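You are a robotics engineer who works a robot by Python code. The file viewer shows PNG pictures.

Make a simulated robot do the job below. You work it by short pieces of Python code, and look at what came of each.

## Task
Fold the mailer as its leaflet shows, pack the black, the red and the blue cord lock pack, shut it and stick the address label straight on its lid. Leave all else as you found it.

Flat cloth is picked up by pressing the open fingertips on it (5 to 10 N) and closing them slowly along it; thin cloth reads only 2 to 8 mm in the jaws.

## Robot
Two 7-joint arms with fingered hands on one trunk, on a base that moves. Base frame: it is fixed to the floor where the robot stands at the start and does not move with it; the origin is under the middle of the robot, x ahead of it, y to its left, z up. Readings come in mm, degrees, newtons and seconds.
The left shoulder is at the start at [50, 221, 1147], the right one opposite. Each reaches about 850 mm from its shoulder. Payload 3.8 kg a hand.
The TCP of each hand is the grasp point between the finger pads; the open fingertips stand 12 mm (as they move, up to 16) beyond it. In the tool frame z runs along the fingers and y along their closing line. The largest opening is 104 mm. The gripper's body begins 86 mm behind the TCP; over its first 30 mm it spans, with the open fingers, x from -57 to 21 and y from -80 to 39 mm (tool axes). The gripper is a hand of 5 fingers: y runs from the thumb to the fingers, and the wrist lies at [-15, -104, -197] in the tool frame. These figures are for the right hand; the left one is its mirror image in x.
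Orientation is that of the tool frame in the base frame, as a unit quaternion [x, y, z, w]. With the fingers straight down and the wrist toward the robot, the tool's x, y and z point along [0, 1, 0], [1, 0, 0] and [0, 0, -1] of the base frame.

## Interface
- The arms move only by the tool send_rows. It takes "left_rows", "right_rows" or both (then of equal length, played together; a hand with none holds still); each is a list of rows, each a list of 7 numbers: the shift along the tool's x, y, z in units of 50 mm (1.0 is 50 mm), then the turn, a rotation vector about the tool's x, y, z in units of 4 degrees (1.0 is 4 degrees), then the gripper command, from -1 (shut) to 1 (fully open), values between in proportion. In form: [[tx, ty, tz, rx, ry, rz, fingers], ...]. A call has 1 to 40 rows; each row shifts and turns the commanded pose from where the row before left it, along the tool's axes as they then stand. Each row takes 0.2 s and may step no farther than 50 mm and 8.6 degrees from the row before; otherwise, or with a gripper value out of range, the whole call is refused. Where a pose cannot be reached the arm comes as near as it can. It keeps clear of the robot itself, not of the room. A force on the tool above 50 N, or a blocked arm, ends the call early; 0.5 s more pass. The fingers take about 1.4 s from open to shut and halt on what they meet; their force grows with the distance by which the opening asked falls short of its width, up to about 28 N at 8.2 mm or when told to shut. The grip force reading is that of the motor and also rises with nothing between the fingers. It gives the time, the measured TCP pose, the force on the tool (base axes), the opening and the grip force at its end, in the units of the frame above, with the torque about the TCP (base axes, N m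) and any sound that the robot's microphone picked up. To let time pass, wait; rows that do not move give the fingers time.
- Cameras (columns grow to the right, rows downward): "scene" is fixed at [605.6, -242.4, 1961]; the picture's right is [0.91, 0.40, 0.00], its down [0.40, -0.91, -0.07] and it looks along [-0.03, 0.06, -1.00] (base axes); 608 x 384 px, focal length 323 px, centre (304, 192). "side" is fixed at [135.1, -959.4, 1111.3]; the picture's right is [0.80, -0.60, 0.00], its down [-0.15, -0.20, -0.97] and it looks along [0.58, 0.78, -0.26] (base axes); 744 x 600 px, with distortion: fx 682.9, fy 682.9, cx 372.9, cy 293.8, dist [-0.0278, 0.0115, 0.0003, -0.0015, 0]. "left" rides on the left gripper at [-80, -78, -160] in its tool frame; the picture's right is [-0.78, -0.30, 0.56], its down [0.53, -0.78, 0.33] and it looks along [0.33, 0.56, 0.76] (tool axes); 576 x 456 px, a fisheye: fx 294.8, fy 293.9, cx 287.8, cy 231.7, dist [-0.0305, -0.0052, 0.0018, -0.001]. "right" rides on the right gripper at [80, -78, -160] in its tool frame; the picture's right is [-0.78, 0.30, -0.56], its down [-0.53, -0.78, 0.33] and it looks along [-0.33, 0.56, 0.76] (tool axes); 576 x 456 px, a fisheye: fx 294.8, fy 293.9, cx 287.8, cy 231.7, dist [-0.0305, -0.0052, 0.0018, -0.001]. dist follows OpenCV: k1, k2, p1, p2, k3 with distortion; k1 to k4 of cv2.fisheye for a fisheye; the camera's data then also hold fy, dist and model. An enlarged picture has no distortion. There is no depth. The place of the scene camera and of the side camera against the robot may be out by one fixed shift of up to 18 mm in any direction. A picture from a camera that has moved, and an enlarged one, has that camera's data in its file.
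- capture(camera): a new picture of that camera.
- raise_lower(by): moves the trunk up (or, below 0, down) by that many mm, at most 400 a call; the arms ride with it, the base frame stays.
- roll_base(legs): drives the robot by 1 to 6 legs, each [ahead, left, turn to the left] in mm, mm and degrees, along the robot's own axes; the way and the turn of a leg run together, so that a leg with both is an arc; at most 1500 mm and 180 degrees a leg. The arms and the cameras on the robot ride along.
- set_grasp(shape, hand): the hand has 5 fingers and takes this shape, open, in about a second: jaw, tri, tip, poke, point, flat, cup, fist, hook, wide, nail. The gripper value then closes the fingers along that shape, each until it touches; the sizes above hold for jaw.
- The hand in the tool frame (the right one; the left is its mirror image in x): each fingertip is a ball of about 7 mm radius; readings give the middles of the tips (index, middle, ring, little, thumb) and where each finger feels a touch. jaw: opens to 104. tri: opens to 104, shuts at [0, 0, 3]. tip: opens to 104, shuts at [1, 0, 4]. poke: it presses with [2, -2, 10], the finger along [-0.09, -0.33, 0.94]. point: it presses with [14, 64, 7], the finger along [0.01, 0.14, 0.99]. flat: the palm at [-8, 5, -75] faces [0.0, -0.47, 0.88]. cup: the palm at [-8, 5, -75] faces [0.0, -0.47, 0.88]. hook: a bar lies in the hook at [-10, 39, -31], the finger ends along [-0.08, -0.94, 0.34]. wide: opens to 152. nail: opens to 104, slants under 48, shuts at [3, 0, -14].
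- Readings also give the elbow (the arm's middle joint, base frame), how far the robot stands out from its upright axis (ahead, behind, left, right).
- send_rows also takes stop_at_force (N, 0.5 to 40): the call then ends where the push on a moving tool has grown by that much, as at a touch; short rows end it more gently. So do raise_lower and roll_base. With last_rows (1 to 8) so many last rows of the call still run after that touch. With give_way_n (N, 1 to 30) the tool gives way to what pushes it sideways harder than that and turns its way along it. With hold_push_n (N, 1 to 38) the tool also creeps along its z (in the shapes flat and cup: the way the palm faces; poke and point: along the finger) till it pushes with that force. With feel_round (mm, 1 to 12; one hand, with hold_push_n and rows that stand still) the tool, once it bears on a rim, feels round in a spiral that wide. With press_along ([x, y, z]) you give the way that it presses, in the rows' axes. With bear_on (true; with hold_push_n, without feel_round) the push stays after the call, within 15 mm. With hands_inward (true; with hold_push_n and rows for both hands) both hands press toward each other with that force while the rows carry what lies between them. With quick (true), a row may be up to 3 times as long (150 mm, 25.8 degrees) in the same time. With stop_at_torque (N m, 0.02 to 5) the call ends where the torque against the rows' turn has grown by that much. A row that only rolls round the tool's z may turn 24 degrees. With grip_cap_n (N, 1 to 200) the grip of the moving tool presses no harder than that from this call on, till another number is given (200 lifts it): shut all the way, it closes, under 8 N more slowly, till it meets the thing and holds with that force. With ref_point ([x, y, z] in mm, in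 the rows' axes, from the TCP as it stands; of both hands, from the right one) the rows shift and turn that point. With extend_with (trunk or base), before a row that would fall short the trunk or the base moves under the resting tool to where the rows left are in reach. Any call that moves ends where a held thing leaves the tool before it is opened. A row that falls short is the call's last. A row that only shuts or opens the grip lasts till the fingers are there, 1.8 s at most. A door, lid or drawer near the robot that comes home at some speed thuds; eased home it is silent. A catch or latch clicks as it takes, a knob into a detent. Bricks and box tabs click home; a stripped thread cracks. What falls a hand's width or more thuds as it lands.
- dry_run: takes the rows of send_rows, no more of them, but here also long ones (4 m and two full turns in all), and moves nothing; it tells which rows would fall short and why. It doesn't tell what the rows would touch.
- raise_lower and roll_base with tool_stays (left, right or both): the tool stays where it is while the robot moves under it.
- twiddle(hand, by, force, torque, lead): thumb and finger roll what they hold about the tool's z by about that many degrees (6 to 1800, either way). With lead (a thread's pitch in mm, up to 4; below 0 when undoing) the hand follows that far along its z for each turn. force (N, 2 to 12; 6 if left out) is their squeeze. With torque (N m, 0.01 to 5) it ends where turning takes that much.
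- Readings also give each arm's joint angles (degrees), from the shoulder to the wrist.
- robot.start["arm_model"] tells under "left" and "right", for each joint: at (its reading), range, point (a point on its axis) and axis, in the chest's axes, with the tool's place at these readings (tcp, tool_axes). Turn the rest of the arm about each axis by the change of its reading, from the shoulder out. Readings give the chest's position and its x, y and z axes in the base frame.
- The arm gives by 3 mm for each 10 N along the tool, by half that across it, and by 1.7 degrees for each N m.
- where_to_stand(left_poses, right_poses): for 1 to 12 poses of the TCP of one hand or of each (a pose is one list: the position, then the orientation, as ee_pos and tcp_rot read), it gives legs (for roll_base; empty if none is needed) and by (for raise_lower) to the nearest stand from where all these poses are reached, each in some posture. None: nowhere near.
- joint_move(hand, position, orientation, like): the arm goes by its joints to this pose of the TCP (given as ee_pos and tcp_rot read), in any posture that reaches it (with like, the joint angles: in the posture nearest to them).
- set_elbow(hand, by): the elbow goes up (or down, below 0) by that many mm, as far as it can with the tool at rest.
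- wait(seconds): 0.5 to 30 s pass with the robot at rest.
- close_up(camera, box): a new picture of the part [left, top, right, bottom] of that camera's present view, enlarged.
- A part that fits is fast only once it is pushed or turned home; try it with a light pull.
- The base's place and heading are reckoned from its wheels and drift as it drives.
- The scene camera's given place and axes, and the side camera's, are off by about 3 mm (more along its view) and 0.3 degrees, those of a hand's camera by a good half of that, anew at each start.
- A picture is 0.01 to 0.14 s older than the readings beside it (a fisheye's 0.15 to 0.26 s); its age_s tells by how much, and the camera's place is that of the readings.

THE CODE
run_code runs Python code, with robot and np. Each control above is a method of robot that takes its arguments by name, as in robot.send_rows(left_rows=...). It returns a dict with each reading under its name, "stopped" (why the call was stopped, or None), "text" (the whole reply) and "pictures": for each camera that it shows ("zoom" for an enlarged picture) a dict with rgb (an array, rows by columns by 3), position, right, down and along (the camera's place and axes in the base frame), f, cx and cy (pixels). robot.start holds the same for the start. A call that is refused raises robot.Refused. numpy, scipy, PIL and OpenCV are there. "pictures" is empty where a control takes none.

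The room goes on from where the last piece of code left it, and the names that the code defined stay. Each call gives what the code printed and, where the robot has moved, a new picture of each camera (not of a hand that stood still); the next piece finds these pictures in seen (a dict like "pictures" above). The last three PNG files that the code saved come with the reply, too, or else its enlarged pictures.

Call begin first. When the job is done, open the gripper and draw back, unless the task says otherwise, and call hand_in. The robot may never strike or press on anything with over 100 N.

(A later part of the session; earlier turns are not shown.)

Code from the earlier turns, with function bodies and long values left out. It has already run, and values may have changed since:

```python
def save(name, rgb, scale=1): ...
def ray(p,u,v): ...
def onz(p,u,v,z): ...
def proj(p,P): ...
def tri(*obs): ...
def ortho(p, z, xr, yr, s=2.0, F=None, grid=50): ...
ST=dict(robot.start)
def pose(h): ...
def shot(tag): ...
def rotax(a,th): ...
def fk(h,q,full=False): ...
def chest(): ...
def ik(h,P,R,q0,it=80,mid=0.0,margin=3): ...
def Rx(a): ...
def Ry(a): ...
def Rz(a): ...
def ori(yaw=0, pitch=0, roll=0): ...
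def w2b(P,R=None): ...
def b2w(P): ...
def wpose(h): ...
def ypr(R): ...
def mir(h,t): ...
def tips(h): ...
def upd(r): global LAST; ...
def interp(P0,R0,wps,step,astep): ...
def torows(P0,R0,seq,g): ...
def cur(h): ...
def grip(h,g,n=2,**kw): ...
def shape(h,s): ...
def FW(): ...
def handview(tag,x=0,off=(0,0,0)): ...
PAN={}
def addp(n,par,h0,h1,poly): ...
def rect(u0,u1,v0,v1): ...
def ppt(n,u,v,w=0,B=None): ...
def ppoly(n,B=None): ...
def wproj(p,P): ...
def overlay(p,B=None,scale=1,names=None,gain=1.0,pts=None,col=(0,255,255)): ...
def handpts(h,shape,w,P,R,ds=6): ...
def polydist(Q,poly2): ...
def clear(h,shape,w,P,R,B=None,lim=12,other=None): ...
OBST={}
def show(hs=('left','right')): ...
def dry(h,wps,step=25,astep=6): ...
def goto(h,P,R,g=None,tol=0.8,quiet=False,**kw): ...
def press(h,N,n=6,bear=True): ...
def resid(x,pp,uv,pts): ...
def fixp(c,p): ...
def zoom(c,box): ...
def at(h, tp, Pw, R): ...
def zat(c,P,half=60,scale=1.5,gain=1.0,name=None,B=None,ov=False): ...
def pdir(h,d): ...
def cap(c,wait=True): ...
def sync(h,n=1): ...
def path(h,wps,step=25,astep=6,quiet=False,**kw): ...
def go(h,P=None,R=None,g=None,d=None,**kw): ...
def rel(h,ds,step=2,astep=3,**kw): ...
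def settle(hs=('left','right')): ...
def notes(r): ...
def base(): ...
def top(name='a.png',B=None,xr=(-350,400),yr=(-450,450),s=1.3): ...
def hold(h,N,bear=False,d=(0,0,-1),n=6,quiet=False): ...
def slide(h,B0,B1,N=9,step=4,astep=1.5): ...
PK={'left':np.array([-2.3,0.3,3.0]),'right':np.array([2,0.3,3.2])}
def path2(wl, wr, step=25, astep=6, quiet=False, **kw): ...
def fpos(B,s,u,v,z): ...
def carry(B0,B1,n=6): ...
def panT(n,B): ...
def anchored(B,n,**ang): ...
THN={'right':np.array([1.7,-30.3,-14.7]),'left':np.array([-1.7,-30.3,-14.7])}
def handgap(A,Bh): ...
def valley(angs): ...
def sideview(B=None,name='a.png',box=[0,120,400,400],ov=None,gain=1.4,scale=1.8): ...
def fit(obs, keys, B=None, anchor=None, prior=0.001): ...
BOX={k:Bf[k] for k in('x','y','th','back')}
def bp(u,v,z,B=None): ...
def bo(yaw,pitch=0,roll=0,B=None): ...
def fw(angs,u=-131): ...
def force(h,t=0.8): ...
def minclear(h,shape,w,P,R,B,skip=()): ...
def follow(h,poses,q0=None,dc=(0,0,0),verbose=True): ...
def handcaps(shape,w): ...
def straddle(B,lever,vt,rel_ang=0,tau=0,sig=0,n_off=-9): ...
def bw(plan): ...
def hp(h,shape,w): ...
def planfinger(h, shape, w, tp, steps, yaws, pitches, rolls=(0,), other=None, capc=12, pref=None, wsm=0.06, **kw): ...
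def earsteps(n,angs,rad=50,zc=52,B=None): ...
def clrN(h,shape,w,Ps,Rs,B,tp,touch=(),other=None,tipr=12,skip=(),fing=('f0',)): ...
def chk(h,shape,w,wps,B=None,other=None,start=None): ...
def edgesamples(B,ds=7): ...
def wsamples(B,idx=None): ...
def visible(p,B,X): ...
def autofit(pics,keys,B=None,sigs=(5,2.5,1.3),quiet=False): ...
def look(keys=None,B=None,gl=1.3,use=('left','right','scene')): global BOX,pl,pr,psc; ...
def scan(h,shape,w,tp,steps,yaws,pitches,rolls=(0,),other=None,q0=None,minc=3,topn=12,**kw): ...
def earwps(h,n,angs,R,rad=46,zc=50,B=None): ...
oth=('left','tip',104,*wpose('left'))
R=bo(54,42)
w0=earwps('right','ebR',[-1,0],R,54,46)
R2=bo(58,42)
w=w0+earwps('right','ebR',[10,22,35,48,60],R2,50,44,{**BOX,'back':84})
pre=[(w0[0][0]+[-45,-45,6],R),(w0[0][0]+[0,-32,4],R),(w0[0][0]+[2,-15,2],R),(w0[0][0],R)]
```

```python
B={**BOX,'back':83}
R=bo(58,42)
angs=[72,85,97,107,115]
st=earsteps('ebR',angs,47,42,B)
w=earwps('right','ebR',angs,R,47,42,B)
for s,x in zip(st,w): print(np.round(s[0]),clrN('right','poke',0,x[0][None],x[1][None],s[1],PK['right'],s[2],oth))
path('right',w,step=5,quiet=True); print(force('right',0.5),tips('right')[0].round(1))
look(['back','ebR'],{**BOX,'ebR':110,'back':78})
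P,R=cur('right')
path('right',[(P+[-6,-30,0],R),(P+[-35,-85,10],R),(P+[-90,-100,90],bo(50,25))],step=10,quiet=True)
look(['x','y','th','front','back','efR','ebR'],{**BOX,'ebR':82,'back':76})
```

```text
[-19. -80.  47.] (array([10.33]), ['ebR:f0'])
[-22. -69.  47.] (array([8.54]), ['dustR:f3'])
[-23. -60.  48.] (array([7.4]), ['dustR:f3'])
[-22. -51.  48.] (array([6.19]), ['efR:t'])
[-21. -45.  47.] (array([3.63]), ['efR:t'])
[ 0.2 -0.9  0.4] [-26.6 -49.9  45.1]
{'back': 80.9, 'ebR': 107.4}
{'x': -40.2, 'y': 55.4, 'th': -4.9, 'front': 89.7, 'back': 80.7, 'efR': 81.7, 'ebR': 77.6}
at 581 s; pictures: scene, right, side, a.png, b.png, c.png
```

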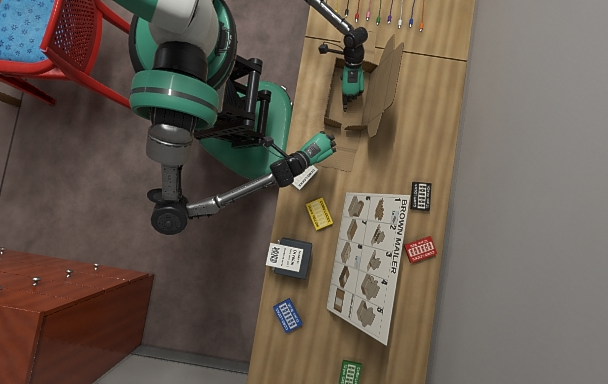

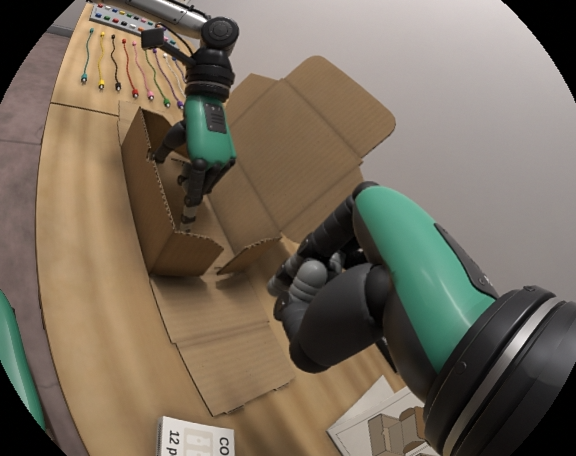

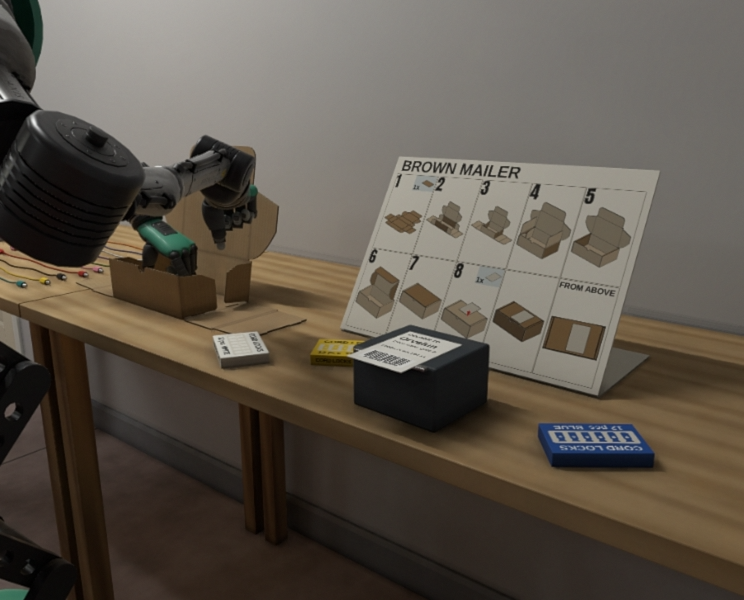

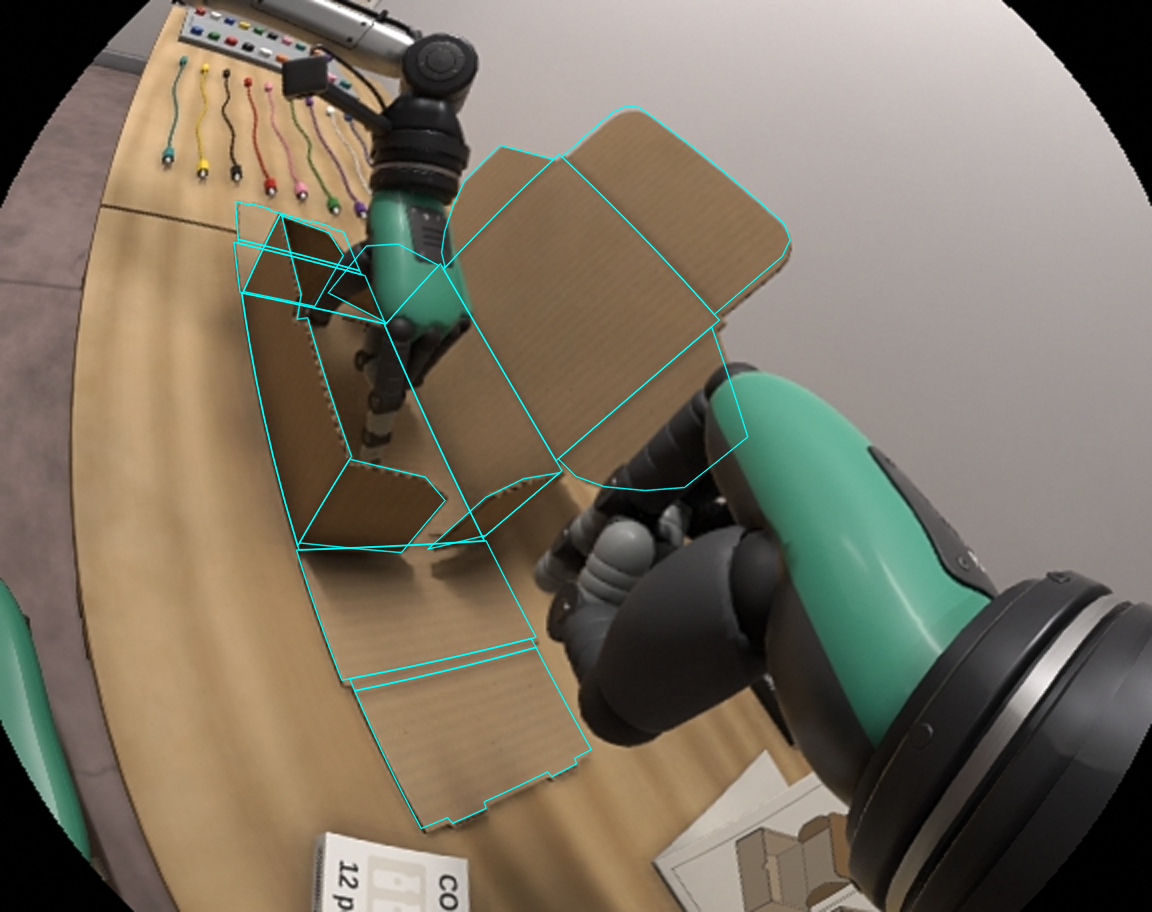

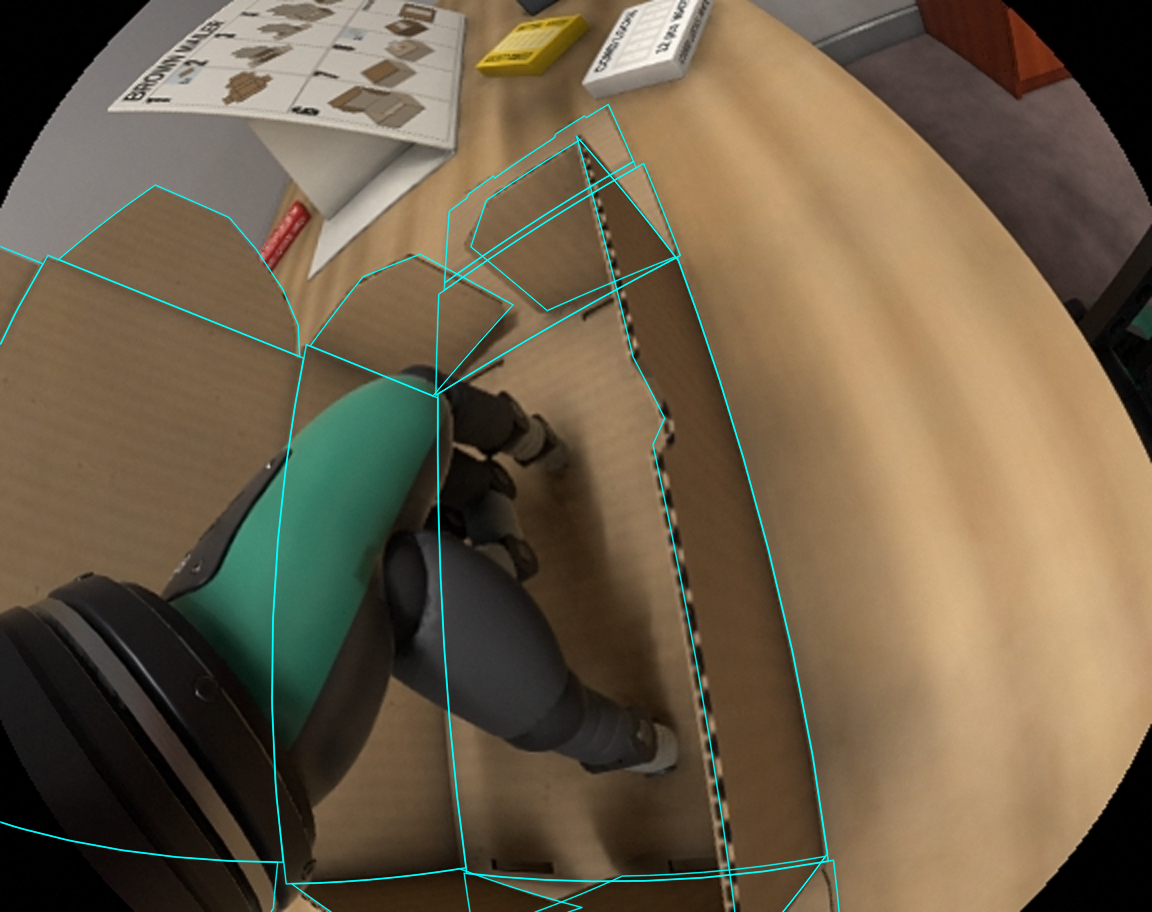

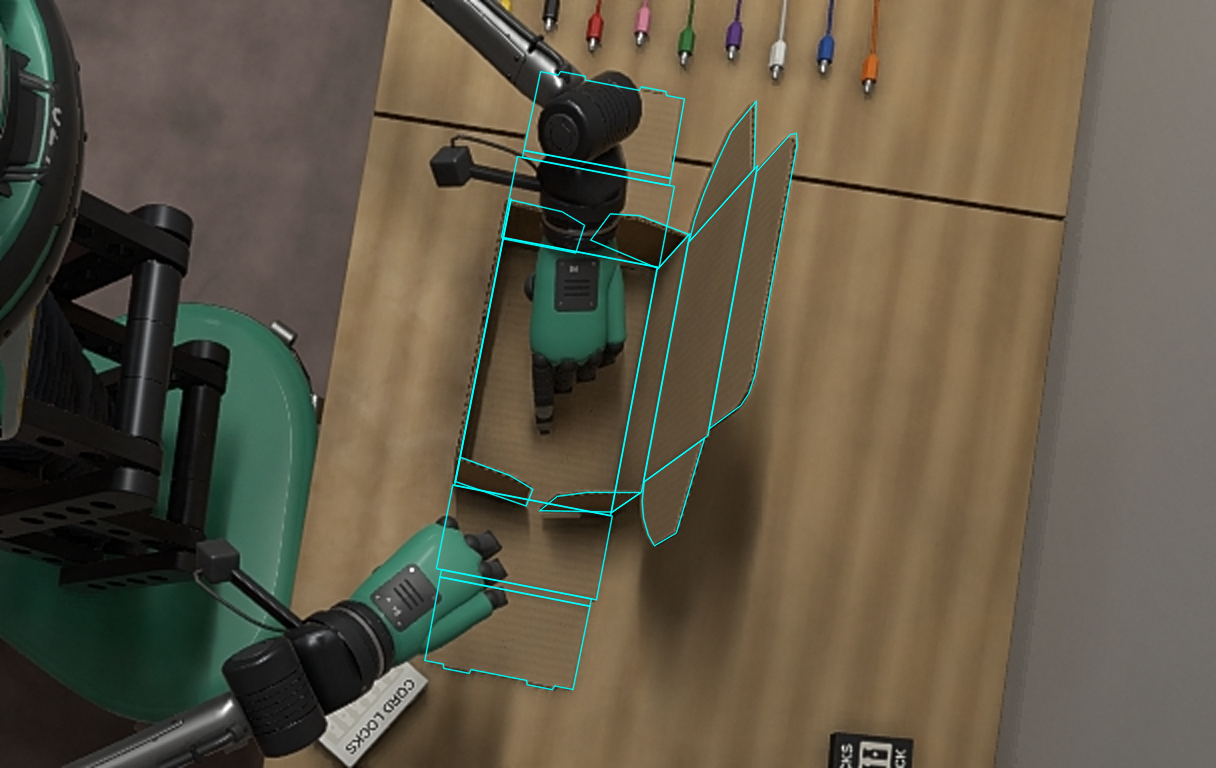

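```python
sync('left'); P,R=wpose('left')
path('left',[(P+[0,0,25],R),(P+[-5,0,125],R)],step=12,quiet=True); settle()
path('left',[(np.array([-120,130,170.]),bo(-35,0))],quiet=True)
shape('left','jaw'); grip('left',-0.35)
shape('right','nail'); grip('right',-0.15)
look(['x','y','th','front','back','efL','ebL','efR','ebR'])
def tiltT(tau,B=None):
    B=B or BOX; piv=bp(70.2,0,0,B); D=Rz(B['th'])@Ry(tau)@Rz(-B['th']); return D,piv
def tilted(tau,B=None):
    B=B or BOX; D,piv=tiltT(tau,B); R,t=panT('floor',B); return {**B,'T':(D@R,piv+D@(t-piv))}
def tiltpose(P,R,tau,lag=0,B=None):
    B=B or BOX; D,piv=tiltT(tau,B); D2,_=tiltT(tau-lag,B); return piv+D@(P-piv),D2@R
print(ppt('floor',-68,0,0,tilted(26)))
Pp=ppt('front',-68.7-59,-35,0); Rp=bo(0,4)
print(Pp,clear('left','jaw',34,Pp,Rp,lim=25))
follow('left',[(Pp+[0,0,60],Rp),(Pp,Rp)]+[tiltpose(Pp,Rp,t,t*0.3) for t in (10,20,26)])
print(np.array(ST['right_fingertips']))
Bt=tilted(26); oth=('left','jaw',3,*tiltpose(Pp,Rp,26,8))
for yw in (50,60,70,80):
  for pt in (15,22):
    R=bo(yw,pt); Q=ppt('inR',-42,-261,-13,Bt); P=at('right',THN['right'],Q,R)
    print(yw,pt,Q.round(),clear('right','nail',44,P,R,Bt,lim=25,other=oth),follow('right',[(P,R)],verbose=False)[0][:3])
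```

```text
off by [ -0.1   3.4 -14. ]
{'x': -40.4, 'y': 54.3, 'th': -5.0, 'front': 89.3, 'back': 80.7, 'efL': 92.3, 'ebL': 83.2, 'efR': 81.7, 'ebR': 77.6}
[-93.55  58.95  61.93]
[-112.59   25.48   60.52] {'front': ('t', 14)}
[ 28  19 -56 124  -3 -97  54] 0.0 0.0 el [-346.  328.  176.]
[ 23  20 -58 118  -7 -87  56] 0.0 0.0 el [-370.  337.  168.]
[ 30  17 -54 116   4 -94  53] 0.0 0.0 el [-339.  322.  178.]
[ 40  17 -55 110  18 -99  54] 0.0 0.0 el [-295.  319.  207.]
[ 51  19 -61 105  31 -98  59] 0.0 0.0 el [-259.  329.  245.]
[[  1.3  29.1 -14.5]
 [ -9.   -3.5 -46.6]
 [-24.4  -7.  -55.4]
 [-35.9  -7.5 -62.1]
 [  1.3 -29.2 -15.2]]
50 15 [ -99. -203.   39.] {'sideR': ('f0', 24), 'spineR': ('f0', 19), 'inR': ('t', 1)} (array([ -1.89,  55.31, -16.41, 110.33,  75.87, -35.68, -34.33]), np.float64(0.0017622423770178744), np.float64(0.0003650898474006106))
50 22 [ -99. -203.   39.] {'spineR': ('f0', 24), 'inR': ('t', 2), 'table': ('t', 24)} (array([ -7.37,  53.33, -11.81, 109.45,  87.3 , -30.9 , -47.97]), np.float64(0.002381008926759839), np.float64(0.0010187923399414516))
60 15 [ -99. -203.   39.] {'sideR': ('f0', 17), 'spineR': ('f0', 12), 'inR': ('t', 2)} (array([  2.58,  55.19, -18.47, 106.16,  88.56, -42.11, -50.69]), np.float64(0.0013203120081358266), np.float64(0.0008171142612489824))
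60 22 [ -99. -203.   39.] {'sideR': ('f0', 23), 'spineR': ('f0', 18), 'inR': ('t', 2), 'table': ('t', 24)} (array([ -3.25,  50.66, -11.34, 104.72,  96.72, -42.2 , -62.39]), np.float64(0.0014393177771850568), np.float64(0.0014678826742360515))
70 15 [ -99. -203.   39.] {'sideR': ('f0', 10), 'spineR': ('f0', 6), 'inR': ('f0', 0)} (array([  7.02,  53.24, -19.69, 101.69,  95.34, -51.3 , -62.73]), np.float64(0.0008715968835134574), np.float64(0.0011363690533410984))
70 22 [ -99. -203.   39.] {'sideR': ('f0', 17), 'spineR': ('f0', 12), 'inR': ('t', 2), 'table': ('t', 24)} (array([  2.05,  48.71, -12.62,  99.6 , 101.44, -53.23, -71.77]), np.float64(0.0018626934286546056), np.float64(0.0017499437155063314))
80 15 [ -99. -203.   39.] {'sideR': ('f0', 5), 'spineR': ('f0', 1), 'inR': ('f0', -4)} (array([ 12.03,  51.24, -21.73,  97.02,  99.09, -60.72, -71.95]), np.float64(0.0010602016991314016), np.float64(0.0013531350677258654))
80 22 [ -99. -203.   39.] {'sideR': ('f0', 12), 'spineR': ('f0', 8), 'inR': ('f0', 2), 'table': ('t', 24)} (array([  8.29,  47.72, -15.89,  94.23, 104.67, -63.11, -79.17]), np.float64(0.0015547569699157578), np.float64(0.0019182097870322108))
at 596 s; pictures: scene, right, left, side, a.png, b.png, c.png
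```

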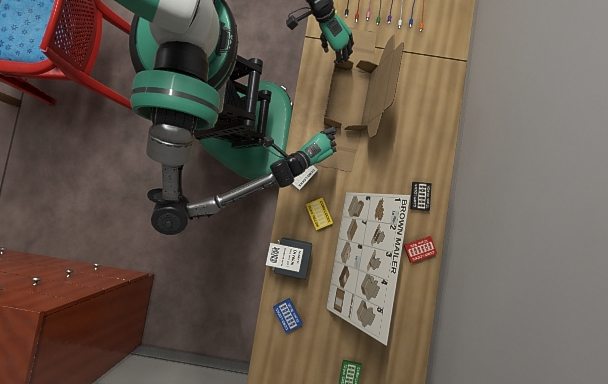

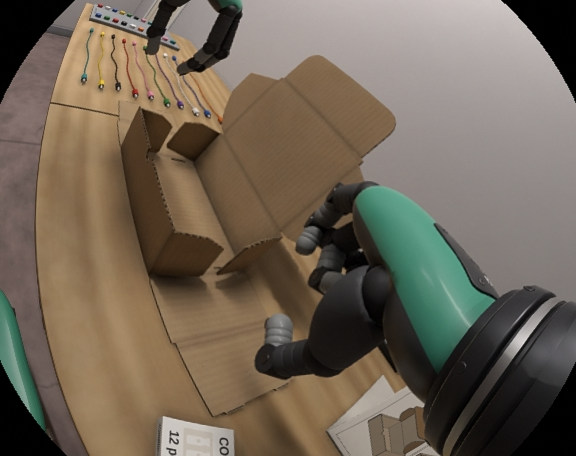

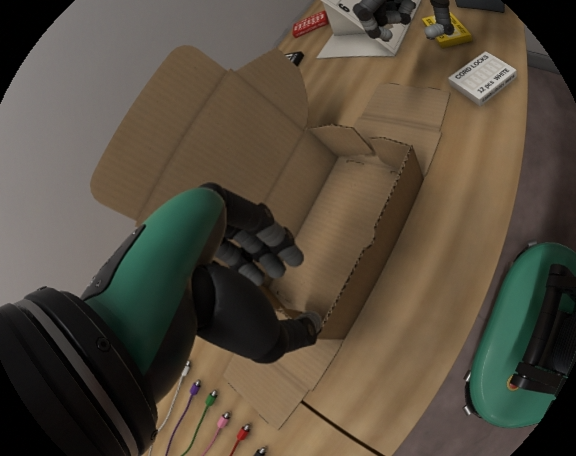

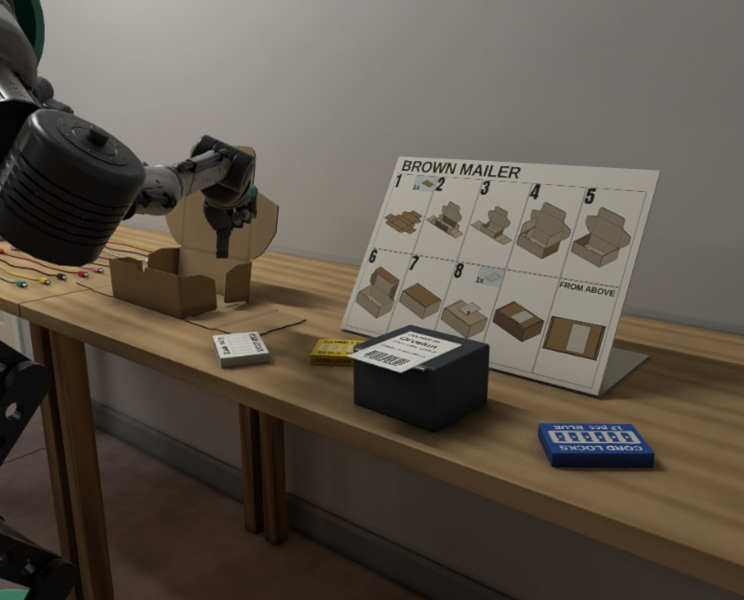

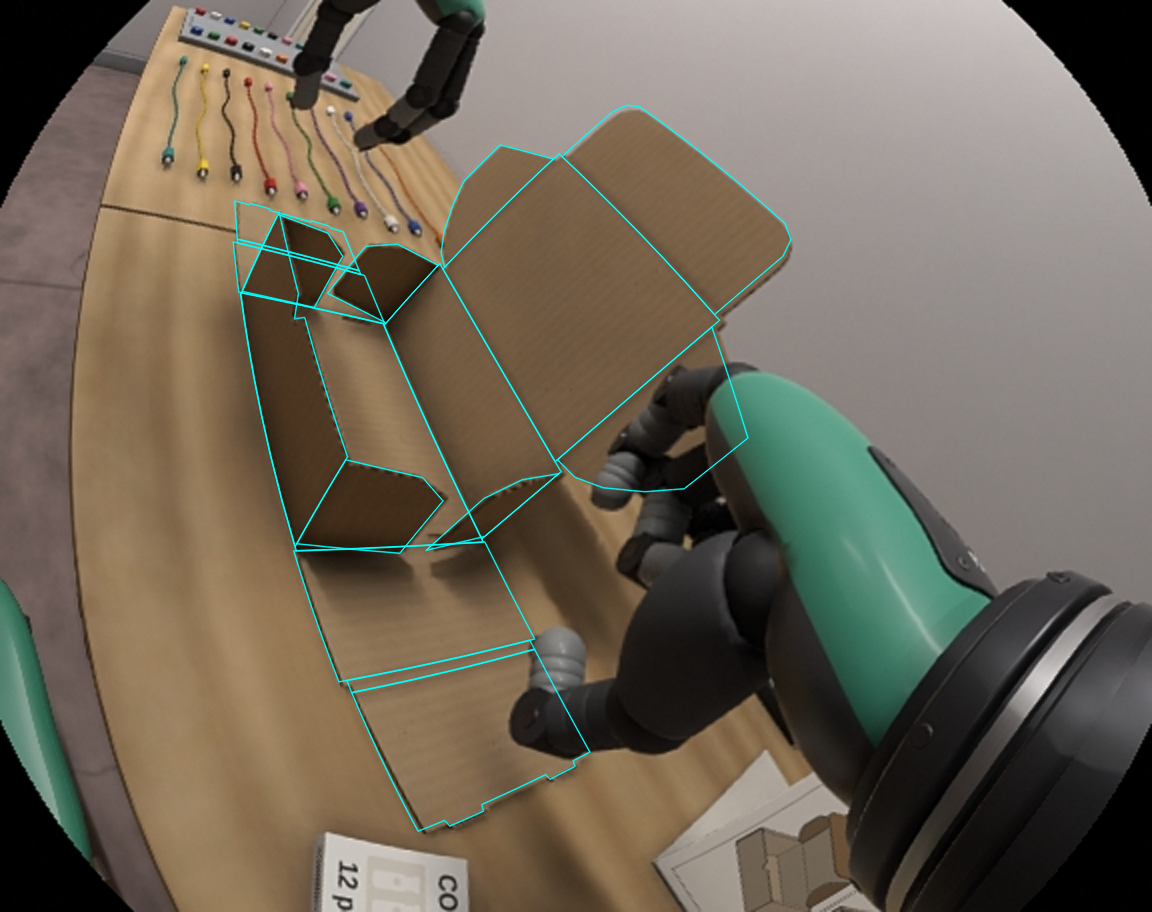

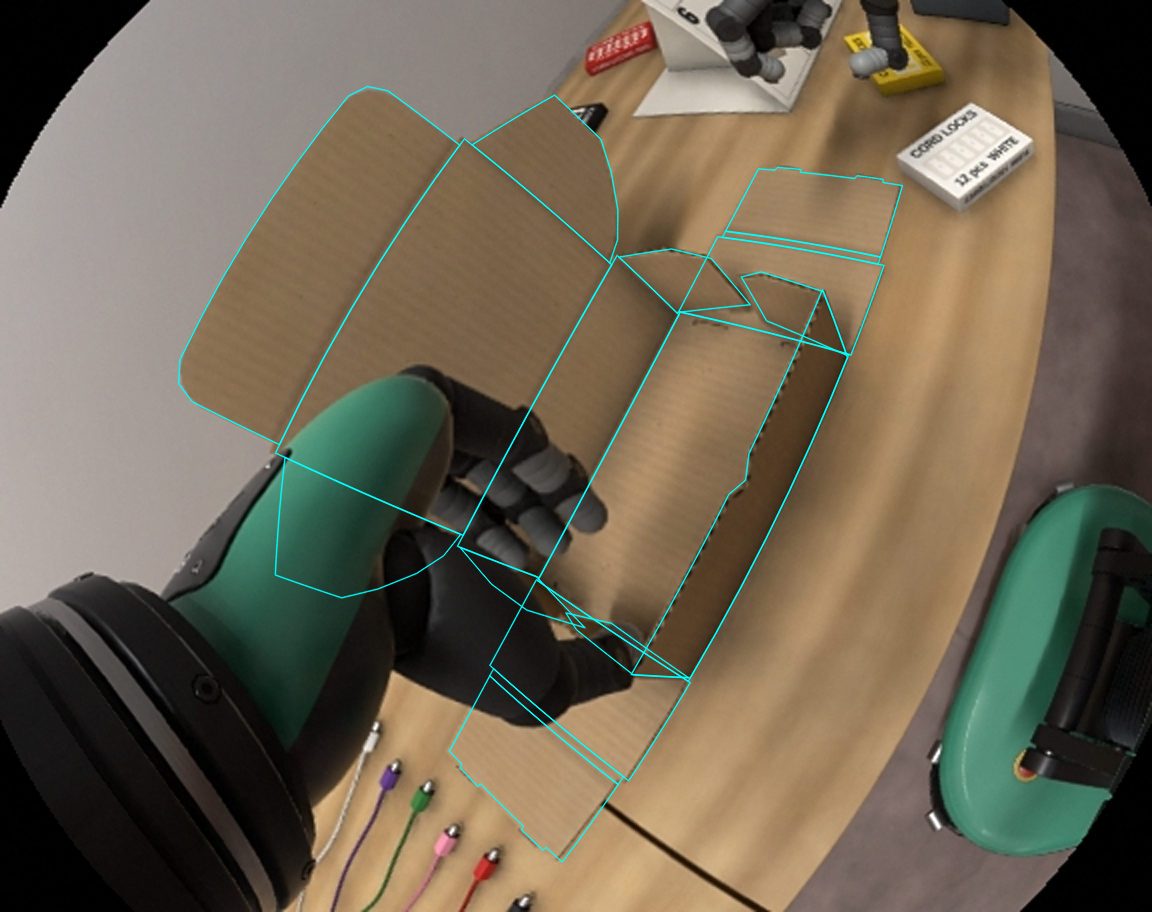

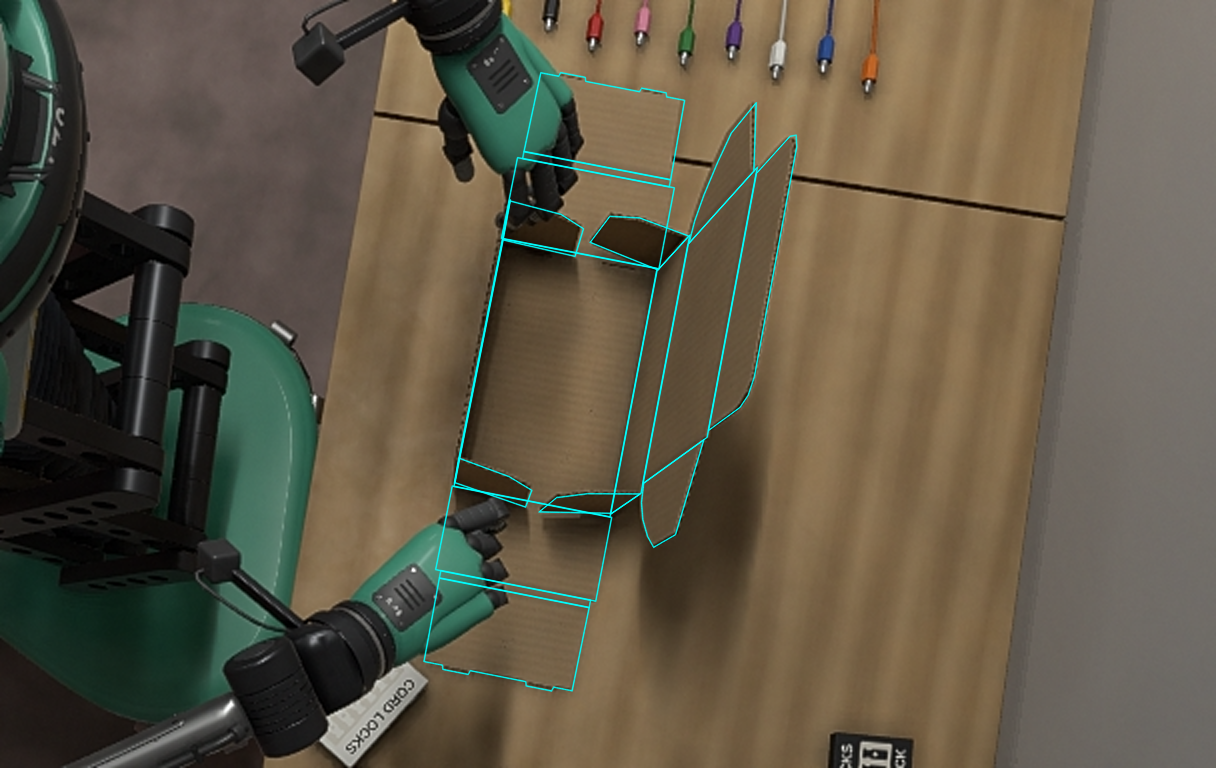

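```python
Pp=ppt('front',-68.7-59,-35,0); Rp=bo(0,3)
Bt=tilted(26); Rr=bo(60,18); Q=ppt('inR',-42,-261,-13,Bt); Pr=at('right',THN['right'],Q,Rr)
wr=[(Pr+[-5,-35,45],Rr)]
chk('right','nail',44,wr,Bt); path('right',wr,quiet=True)
wp=[(Pp+[0,0,60],Rp),(Pp,Rp)]; chk('left','jaw',34,wp,other=('right','nail',44,*cur('right')))
path('left',wp,step=15,quiet=True); settle(('left',)); print(tips('left').round(1))
grip('left',-1,3,grip_cap_n=12); show('left'); print(ST['left_grip_force'] if 'left_grip_force' in ST else [k for k in ST if 'grip' in k])
look(['x','y','th','front'])
```

```text
clear [(28.6, 'inR:t')]
clear [(37.4, 'front:t'), (14.2, 'front:t')]
off by [ 1.  -4.6  0.9]
[[ -88.3   12.9   59.2]
 [ -85.7   30.4   58.9]
 [ -84.7   45.5   63.4]
 [ -83.    61.4   75.5]
 [-136.6   23.1   58.5]]
L P [-111.7   20.7   61.7] ypr [-5.   3.   0.2] F [ 1.1 -0.2 -0.3] w 0.0 idx [-109.4   15.5   57.7] th [-121.    21.6   58.7] el [-362  334  170] q [ 25  20 -58 117  -5 -88  56] {'touch': [[-5.4, -1.8, 4.3], [11.4, -2.6, 2.8], [27.4, -2.1, 1.2], None, [-0.5, -4.4, 3.3]]}
['left_grip_width', 'left_gripper_force', 'right_grip_width', 'right_gripper_force']
{'x': -41.5, 'y': 54.2, 'th': -4.1, 'front': 86.4}
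at 603 s; pictures: scene, right, left, side, a.png, b.png, c.png
```

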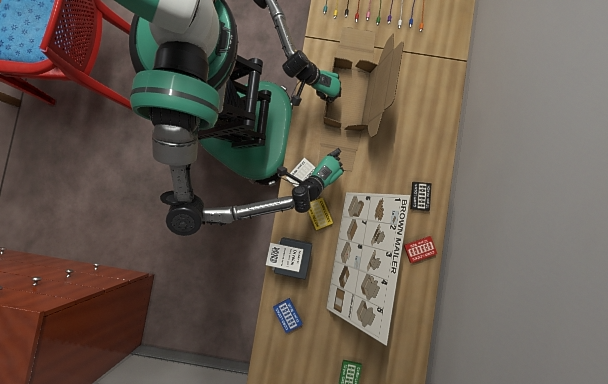

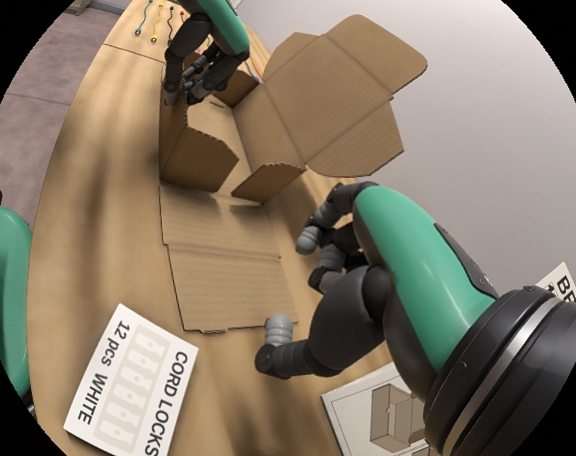

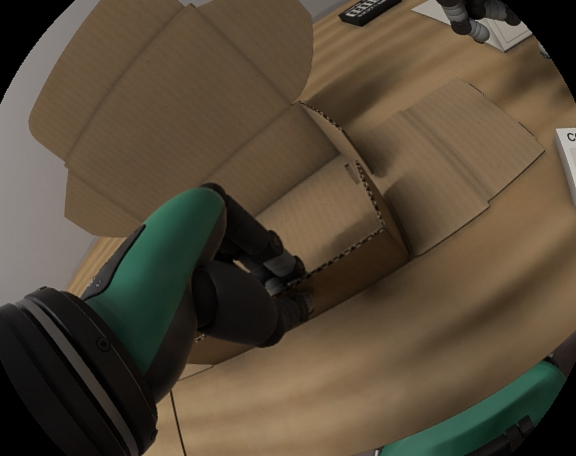

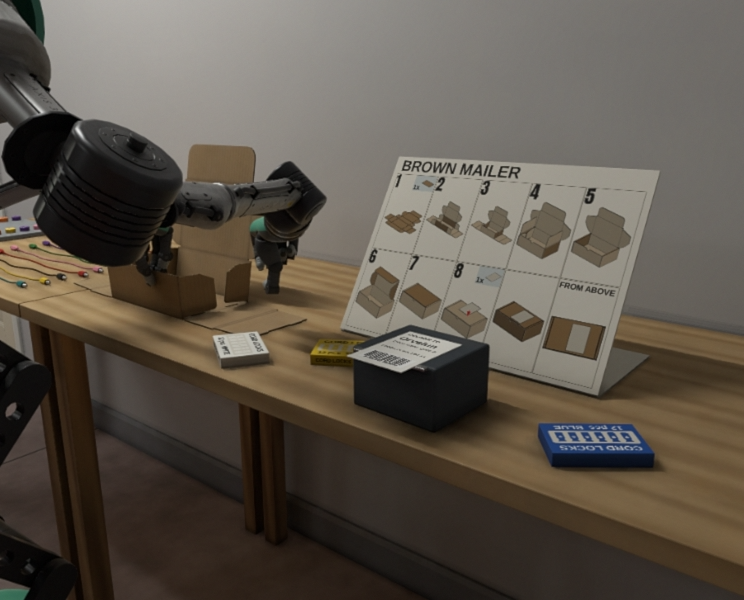

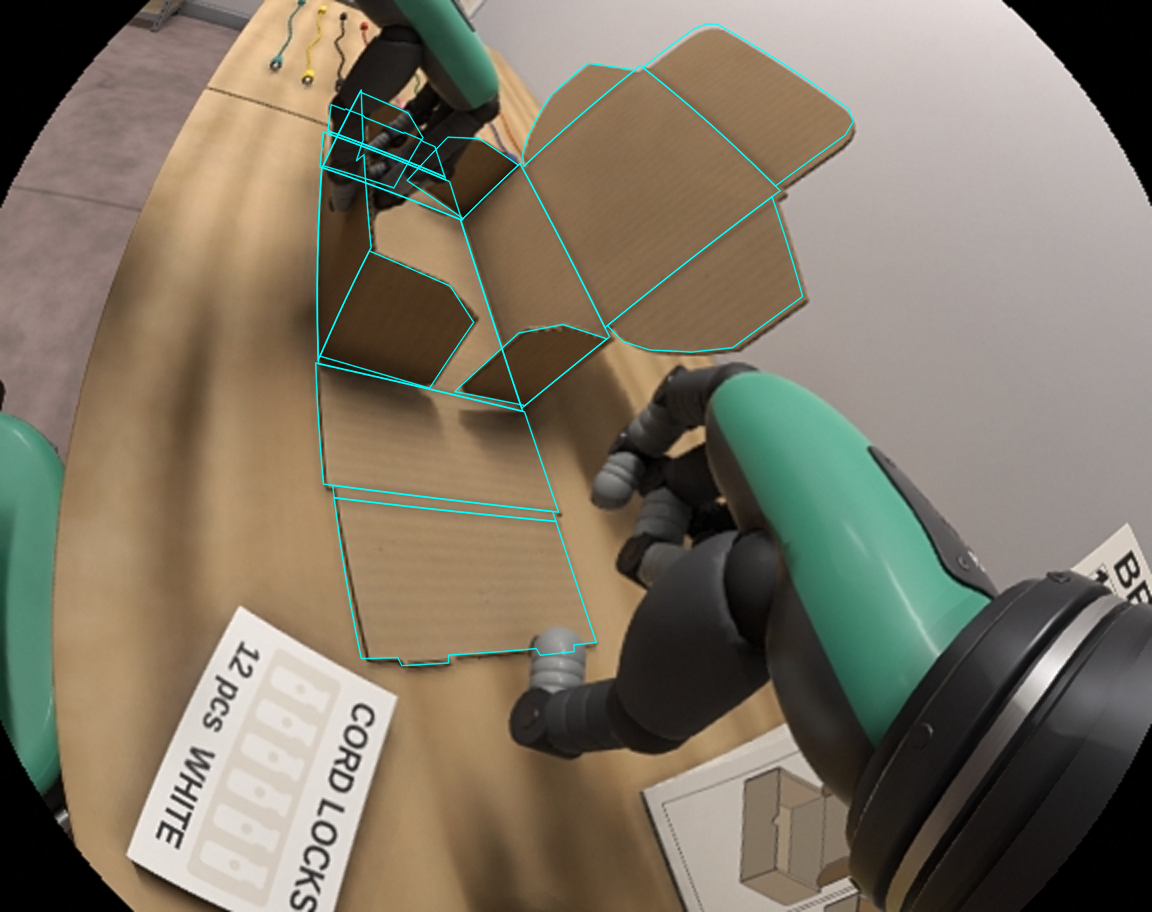

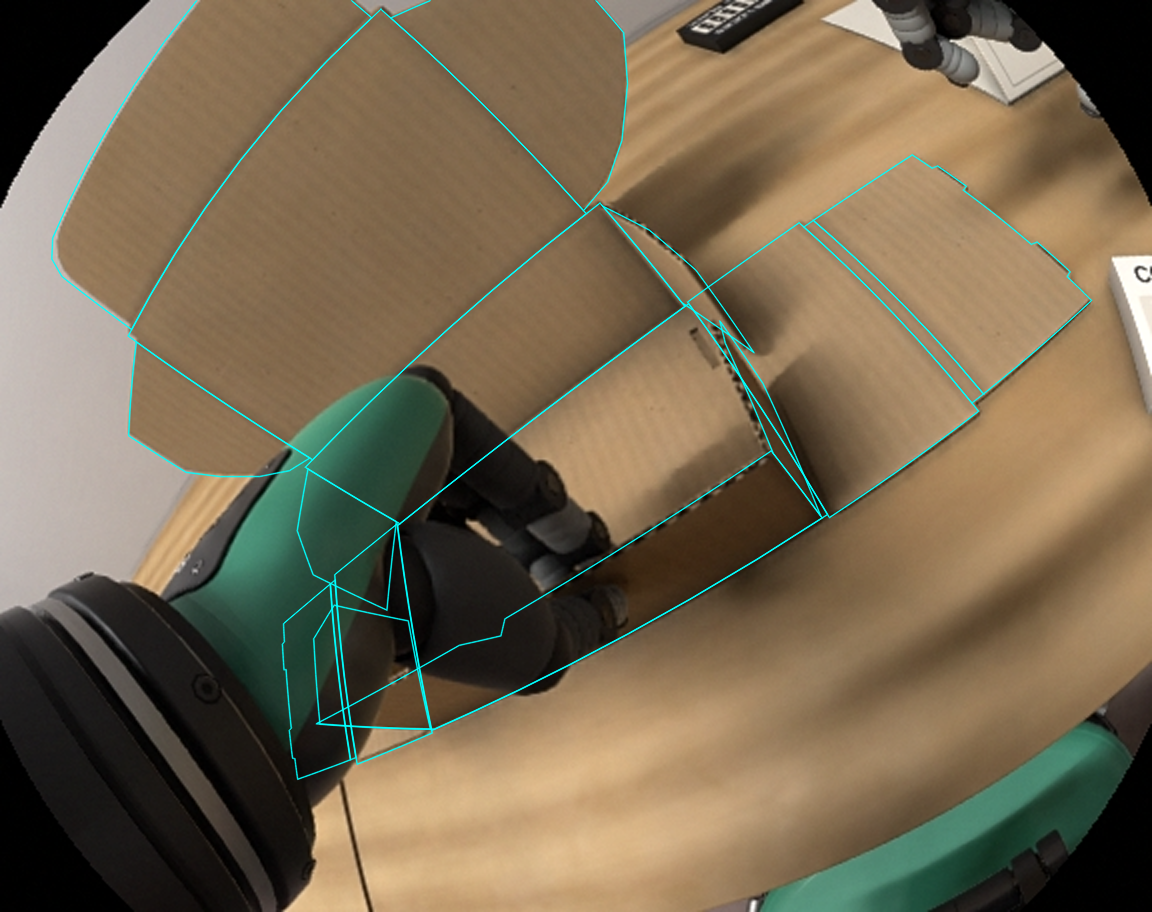

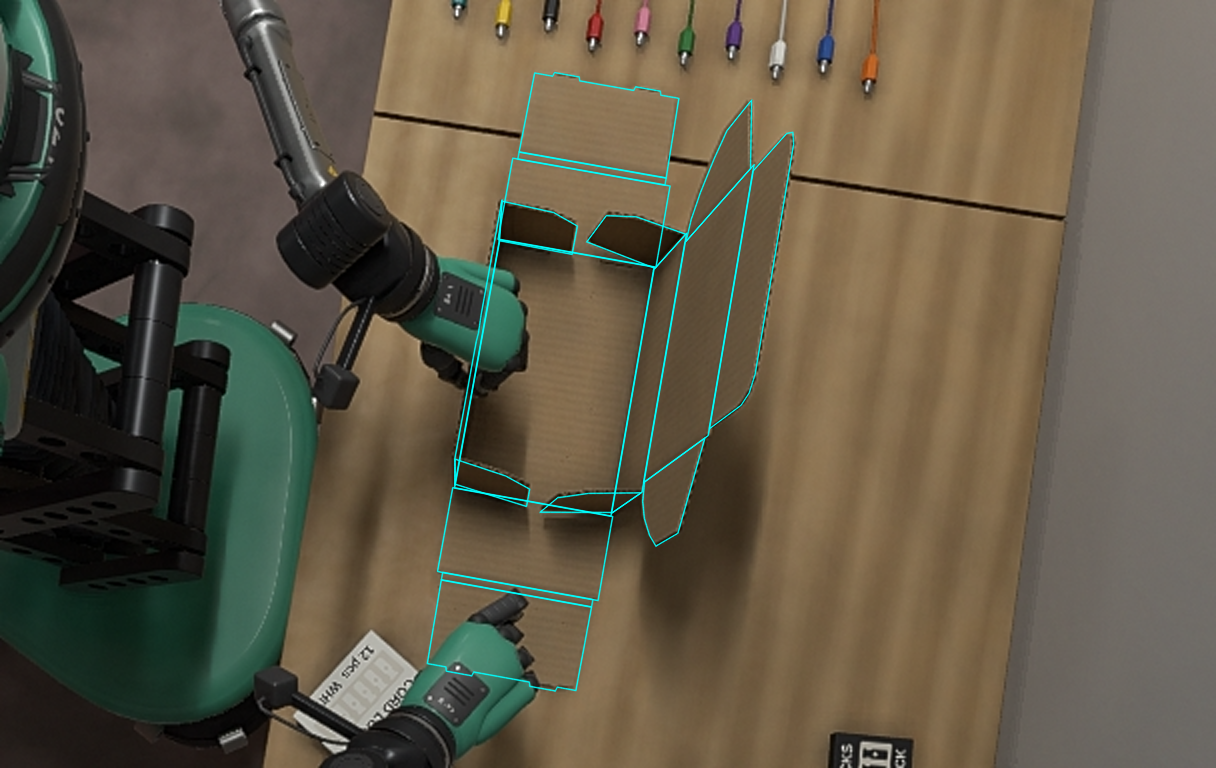

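```python
def panT(n,B):
    p=PAN[n]
    if p['par'] is None:
        if 'T' in B: return B['T']
        R0=Rz(B['th']); t0=np.array([B['x'],B['y'],1.5+B.get('z',0)])
        if B.get('tilt',0) or B.get('roll',0):
            D=Ry(B.get('tilt',0))@Rx(B.get('roll',0)); pv=np.array([70.2,0,-1.5]); return R0@D,t0+R0@(pv-D@pv)
        return R0,t0
    R,t=panT(p['par'],B); Ri=rotax(p['h1']-p['h0'],np.radians(B.get(n,0)))
    return R@Ri,t+R@(p['h0']-Ri@p['h0'])
B0=dict(BOX); Pp,Rp=cur('left')
path('left',[tiltpose(Pp,Rp,t,t*0.2,B0) for t in (3,6,9,12,15,18,21,24,26)],step=8,astep=3)
look(['x','y','th','tilt','front','back'],{**BOX,'tilt':24})
```

```text
L P [-71.2  18.2 114. ] ypr [ -5.2 -17.7  -0.5] F [-1.  -0.4 -0.6] w 0.0 idx [-70.5  11.3 109.2] th [-81.   19.1 114.5] el [-279  295  214] q [  44   12  -51  101   25 -103   50] {'touch': [[-7.7, -1.4, 4.6], [10.1, -2.5, 2.4], [26.8, -2.2, -0.5], None, [0.0, -5.5, 2.9]]}
{'x': -42.8, 'y': 57.6, 'th': -1.3, 'tilt': 25.1, 'front': 87.2, 'back': 76.5}
at 606 s; pictures: scene, left, side, a.png, b.png, c.png
```

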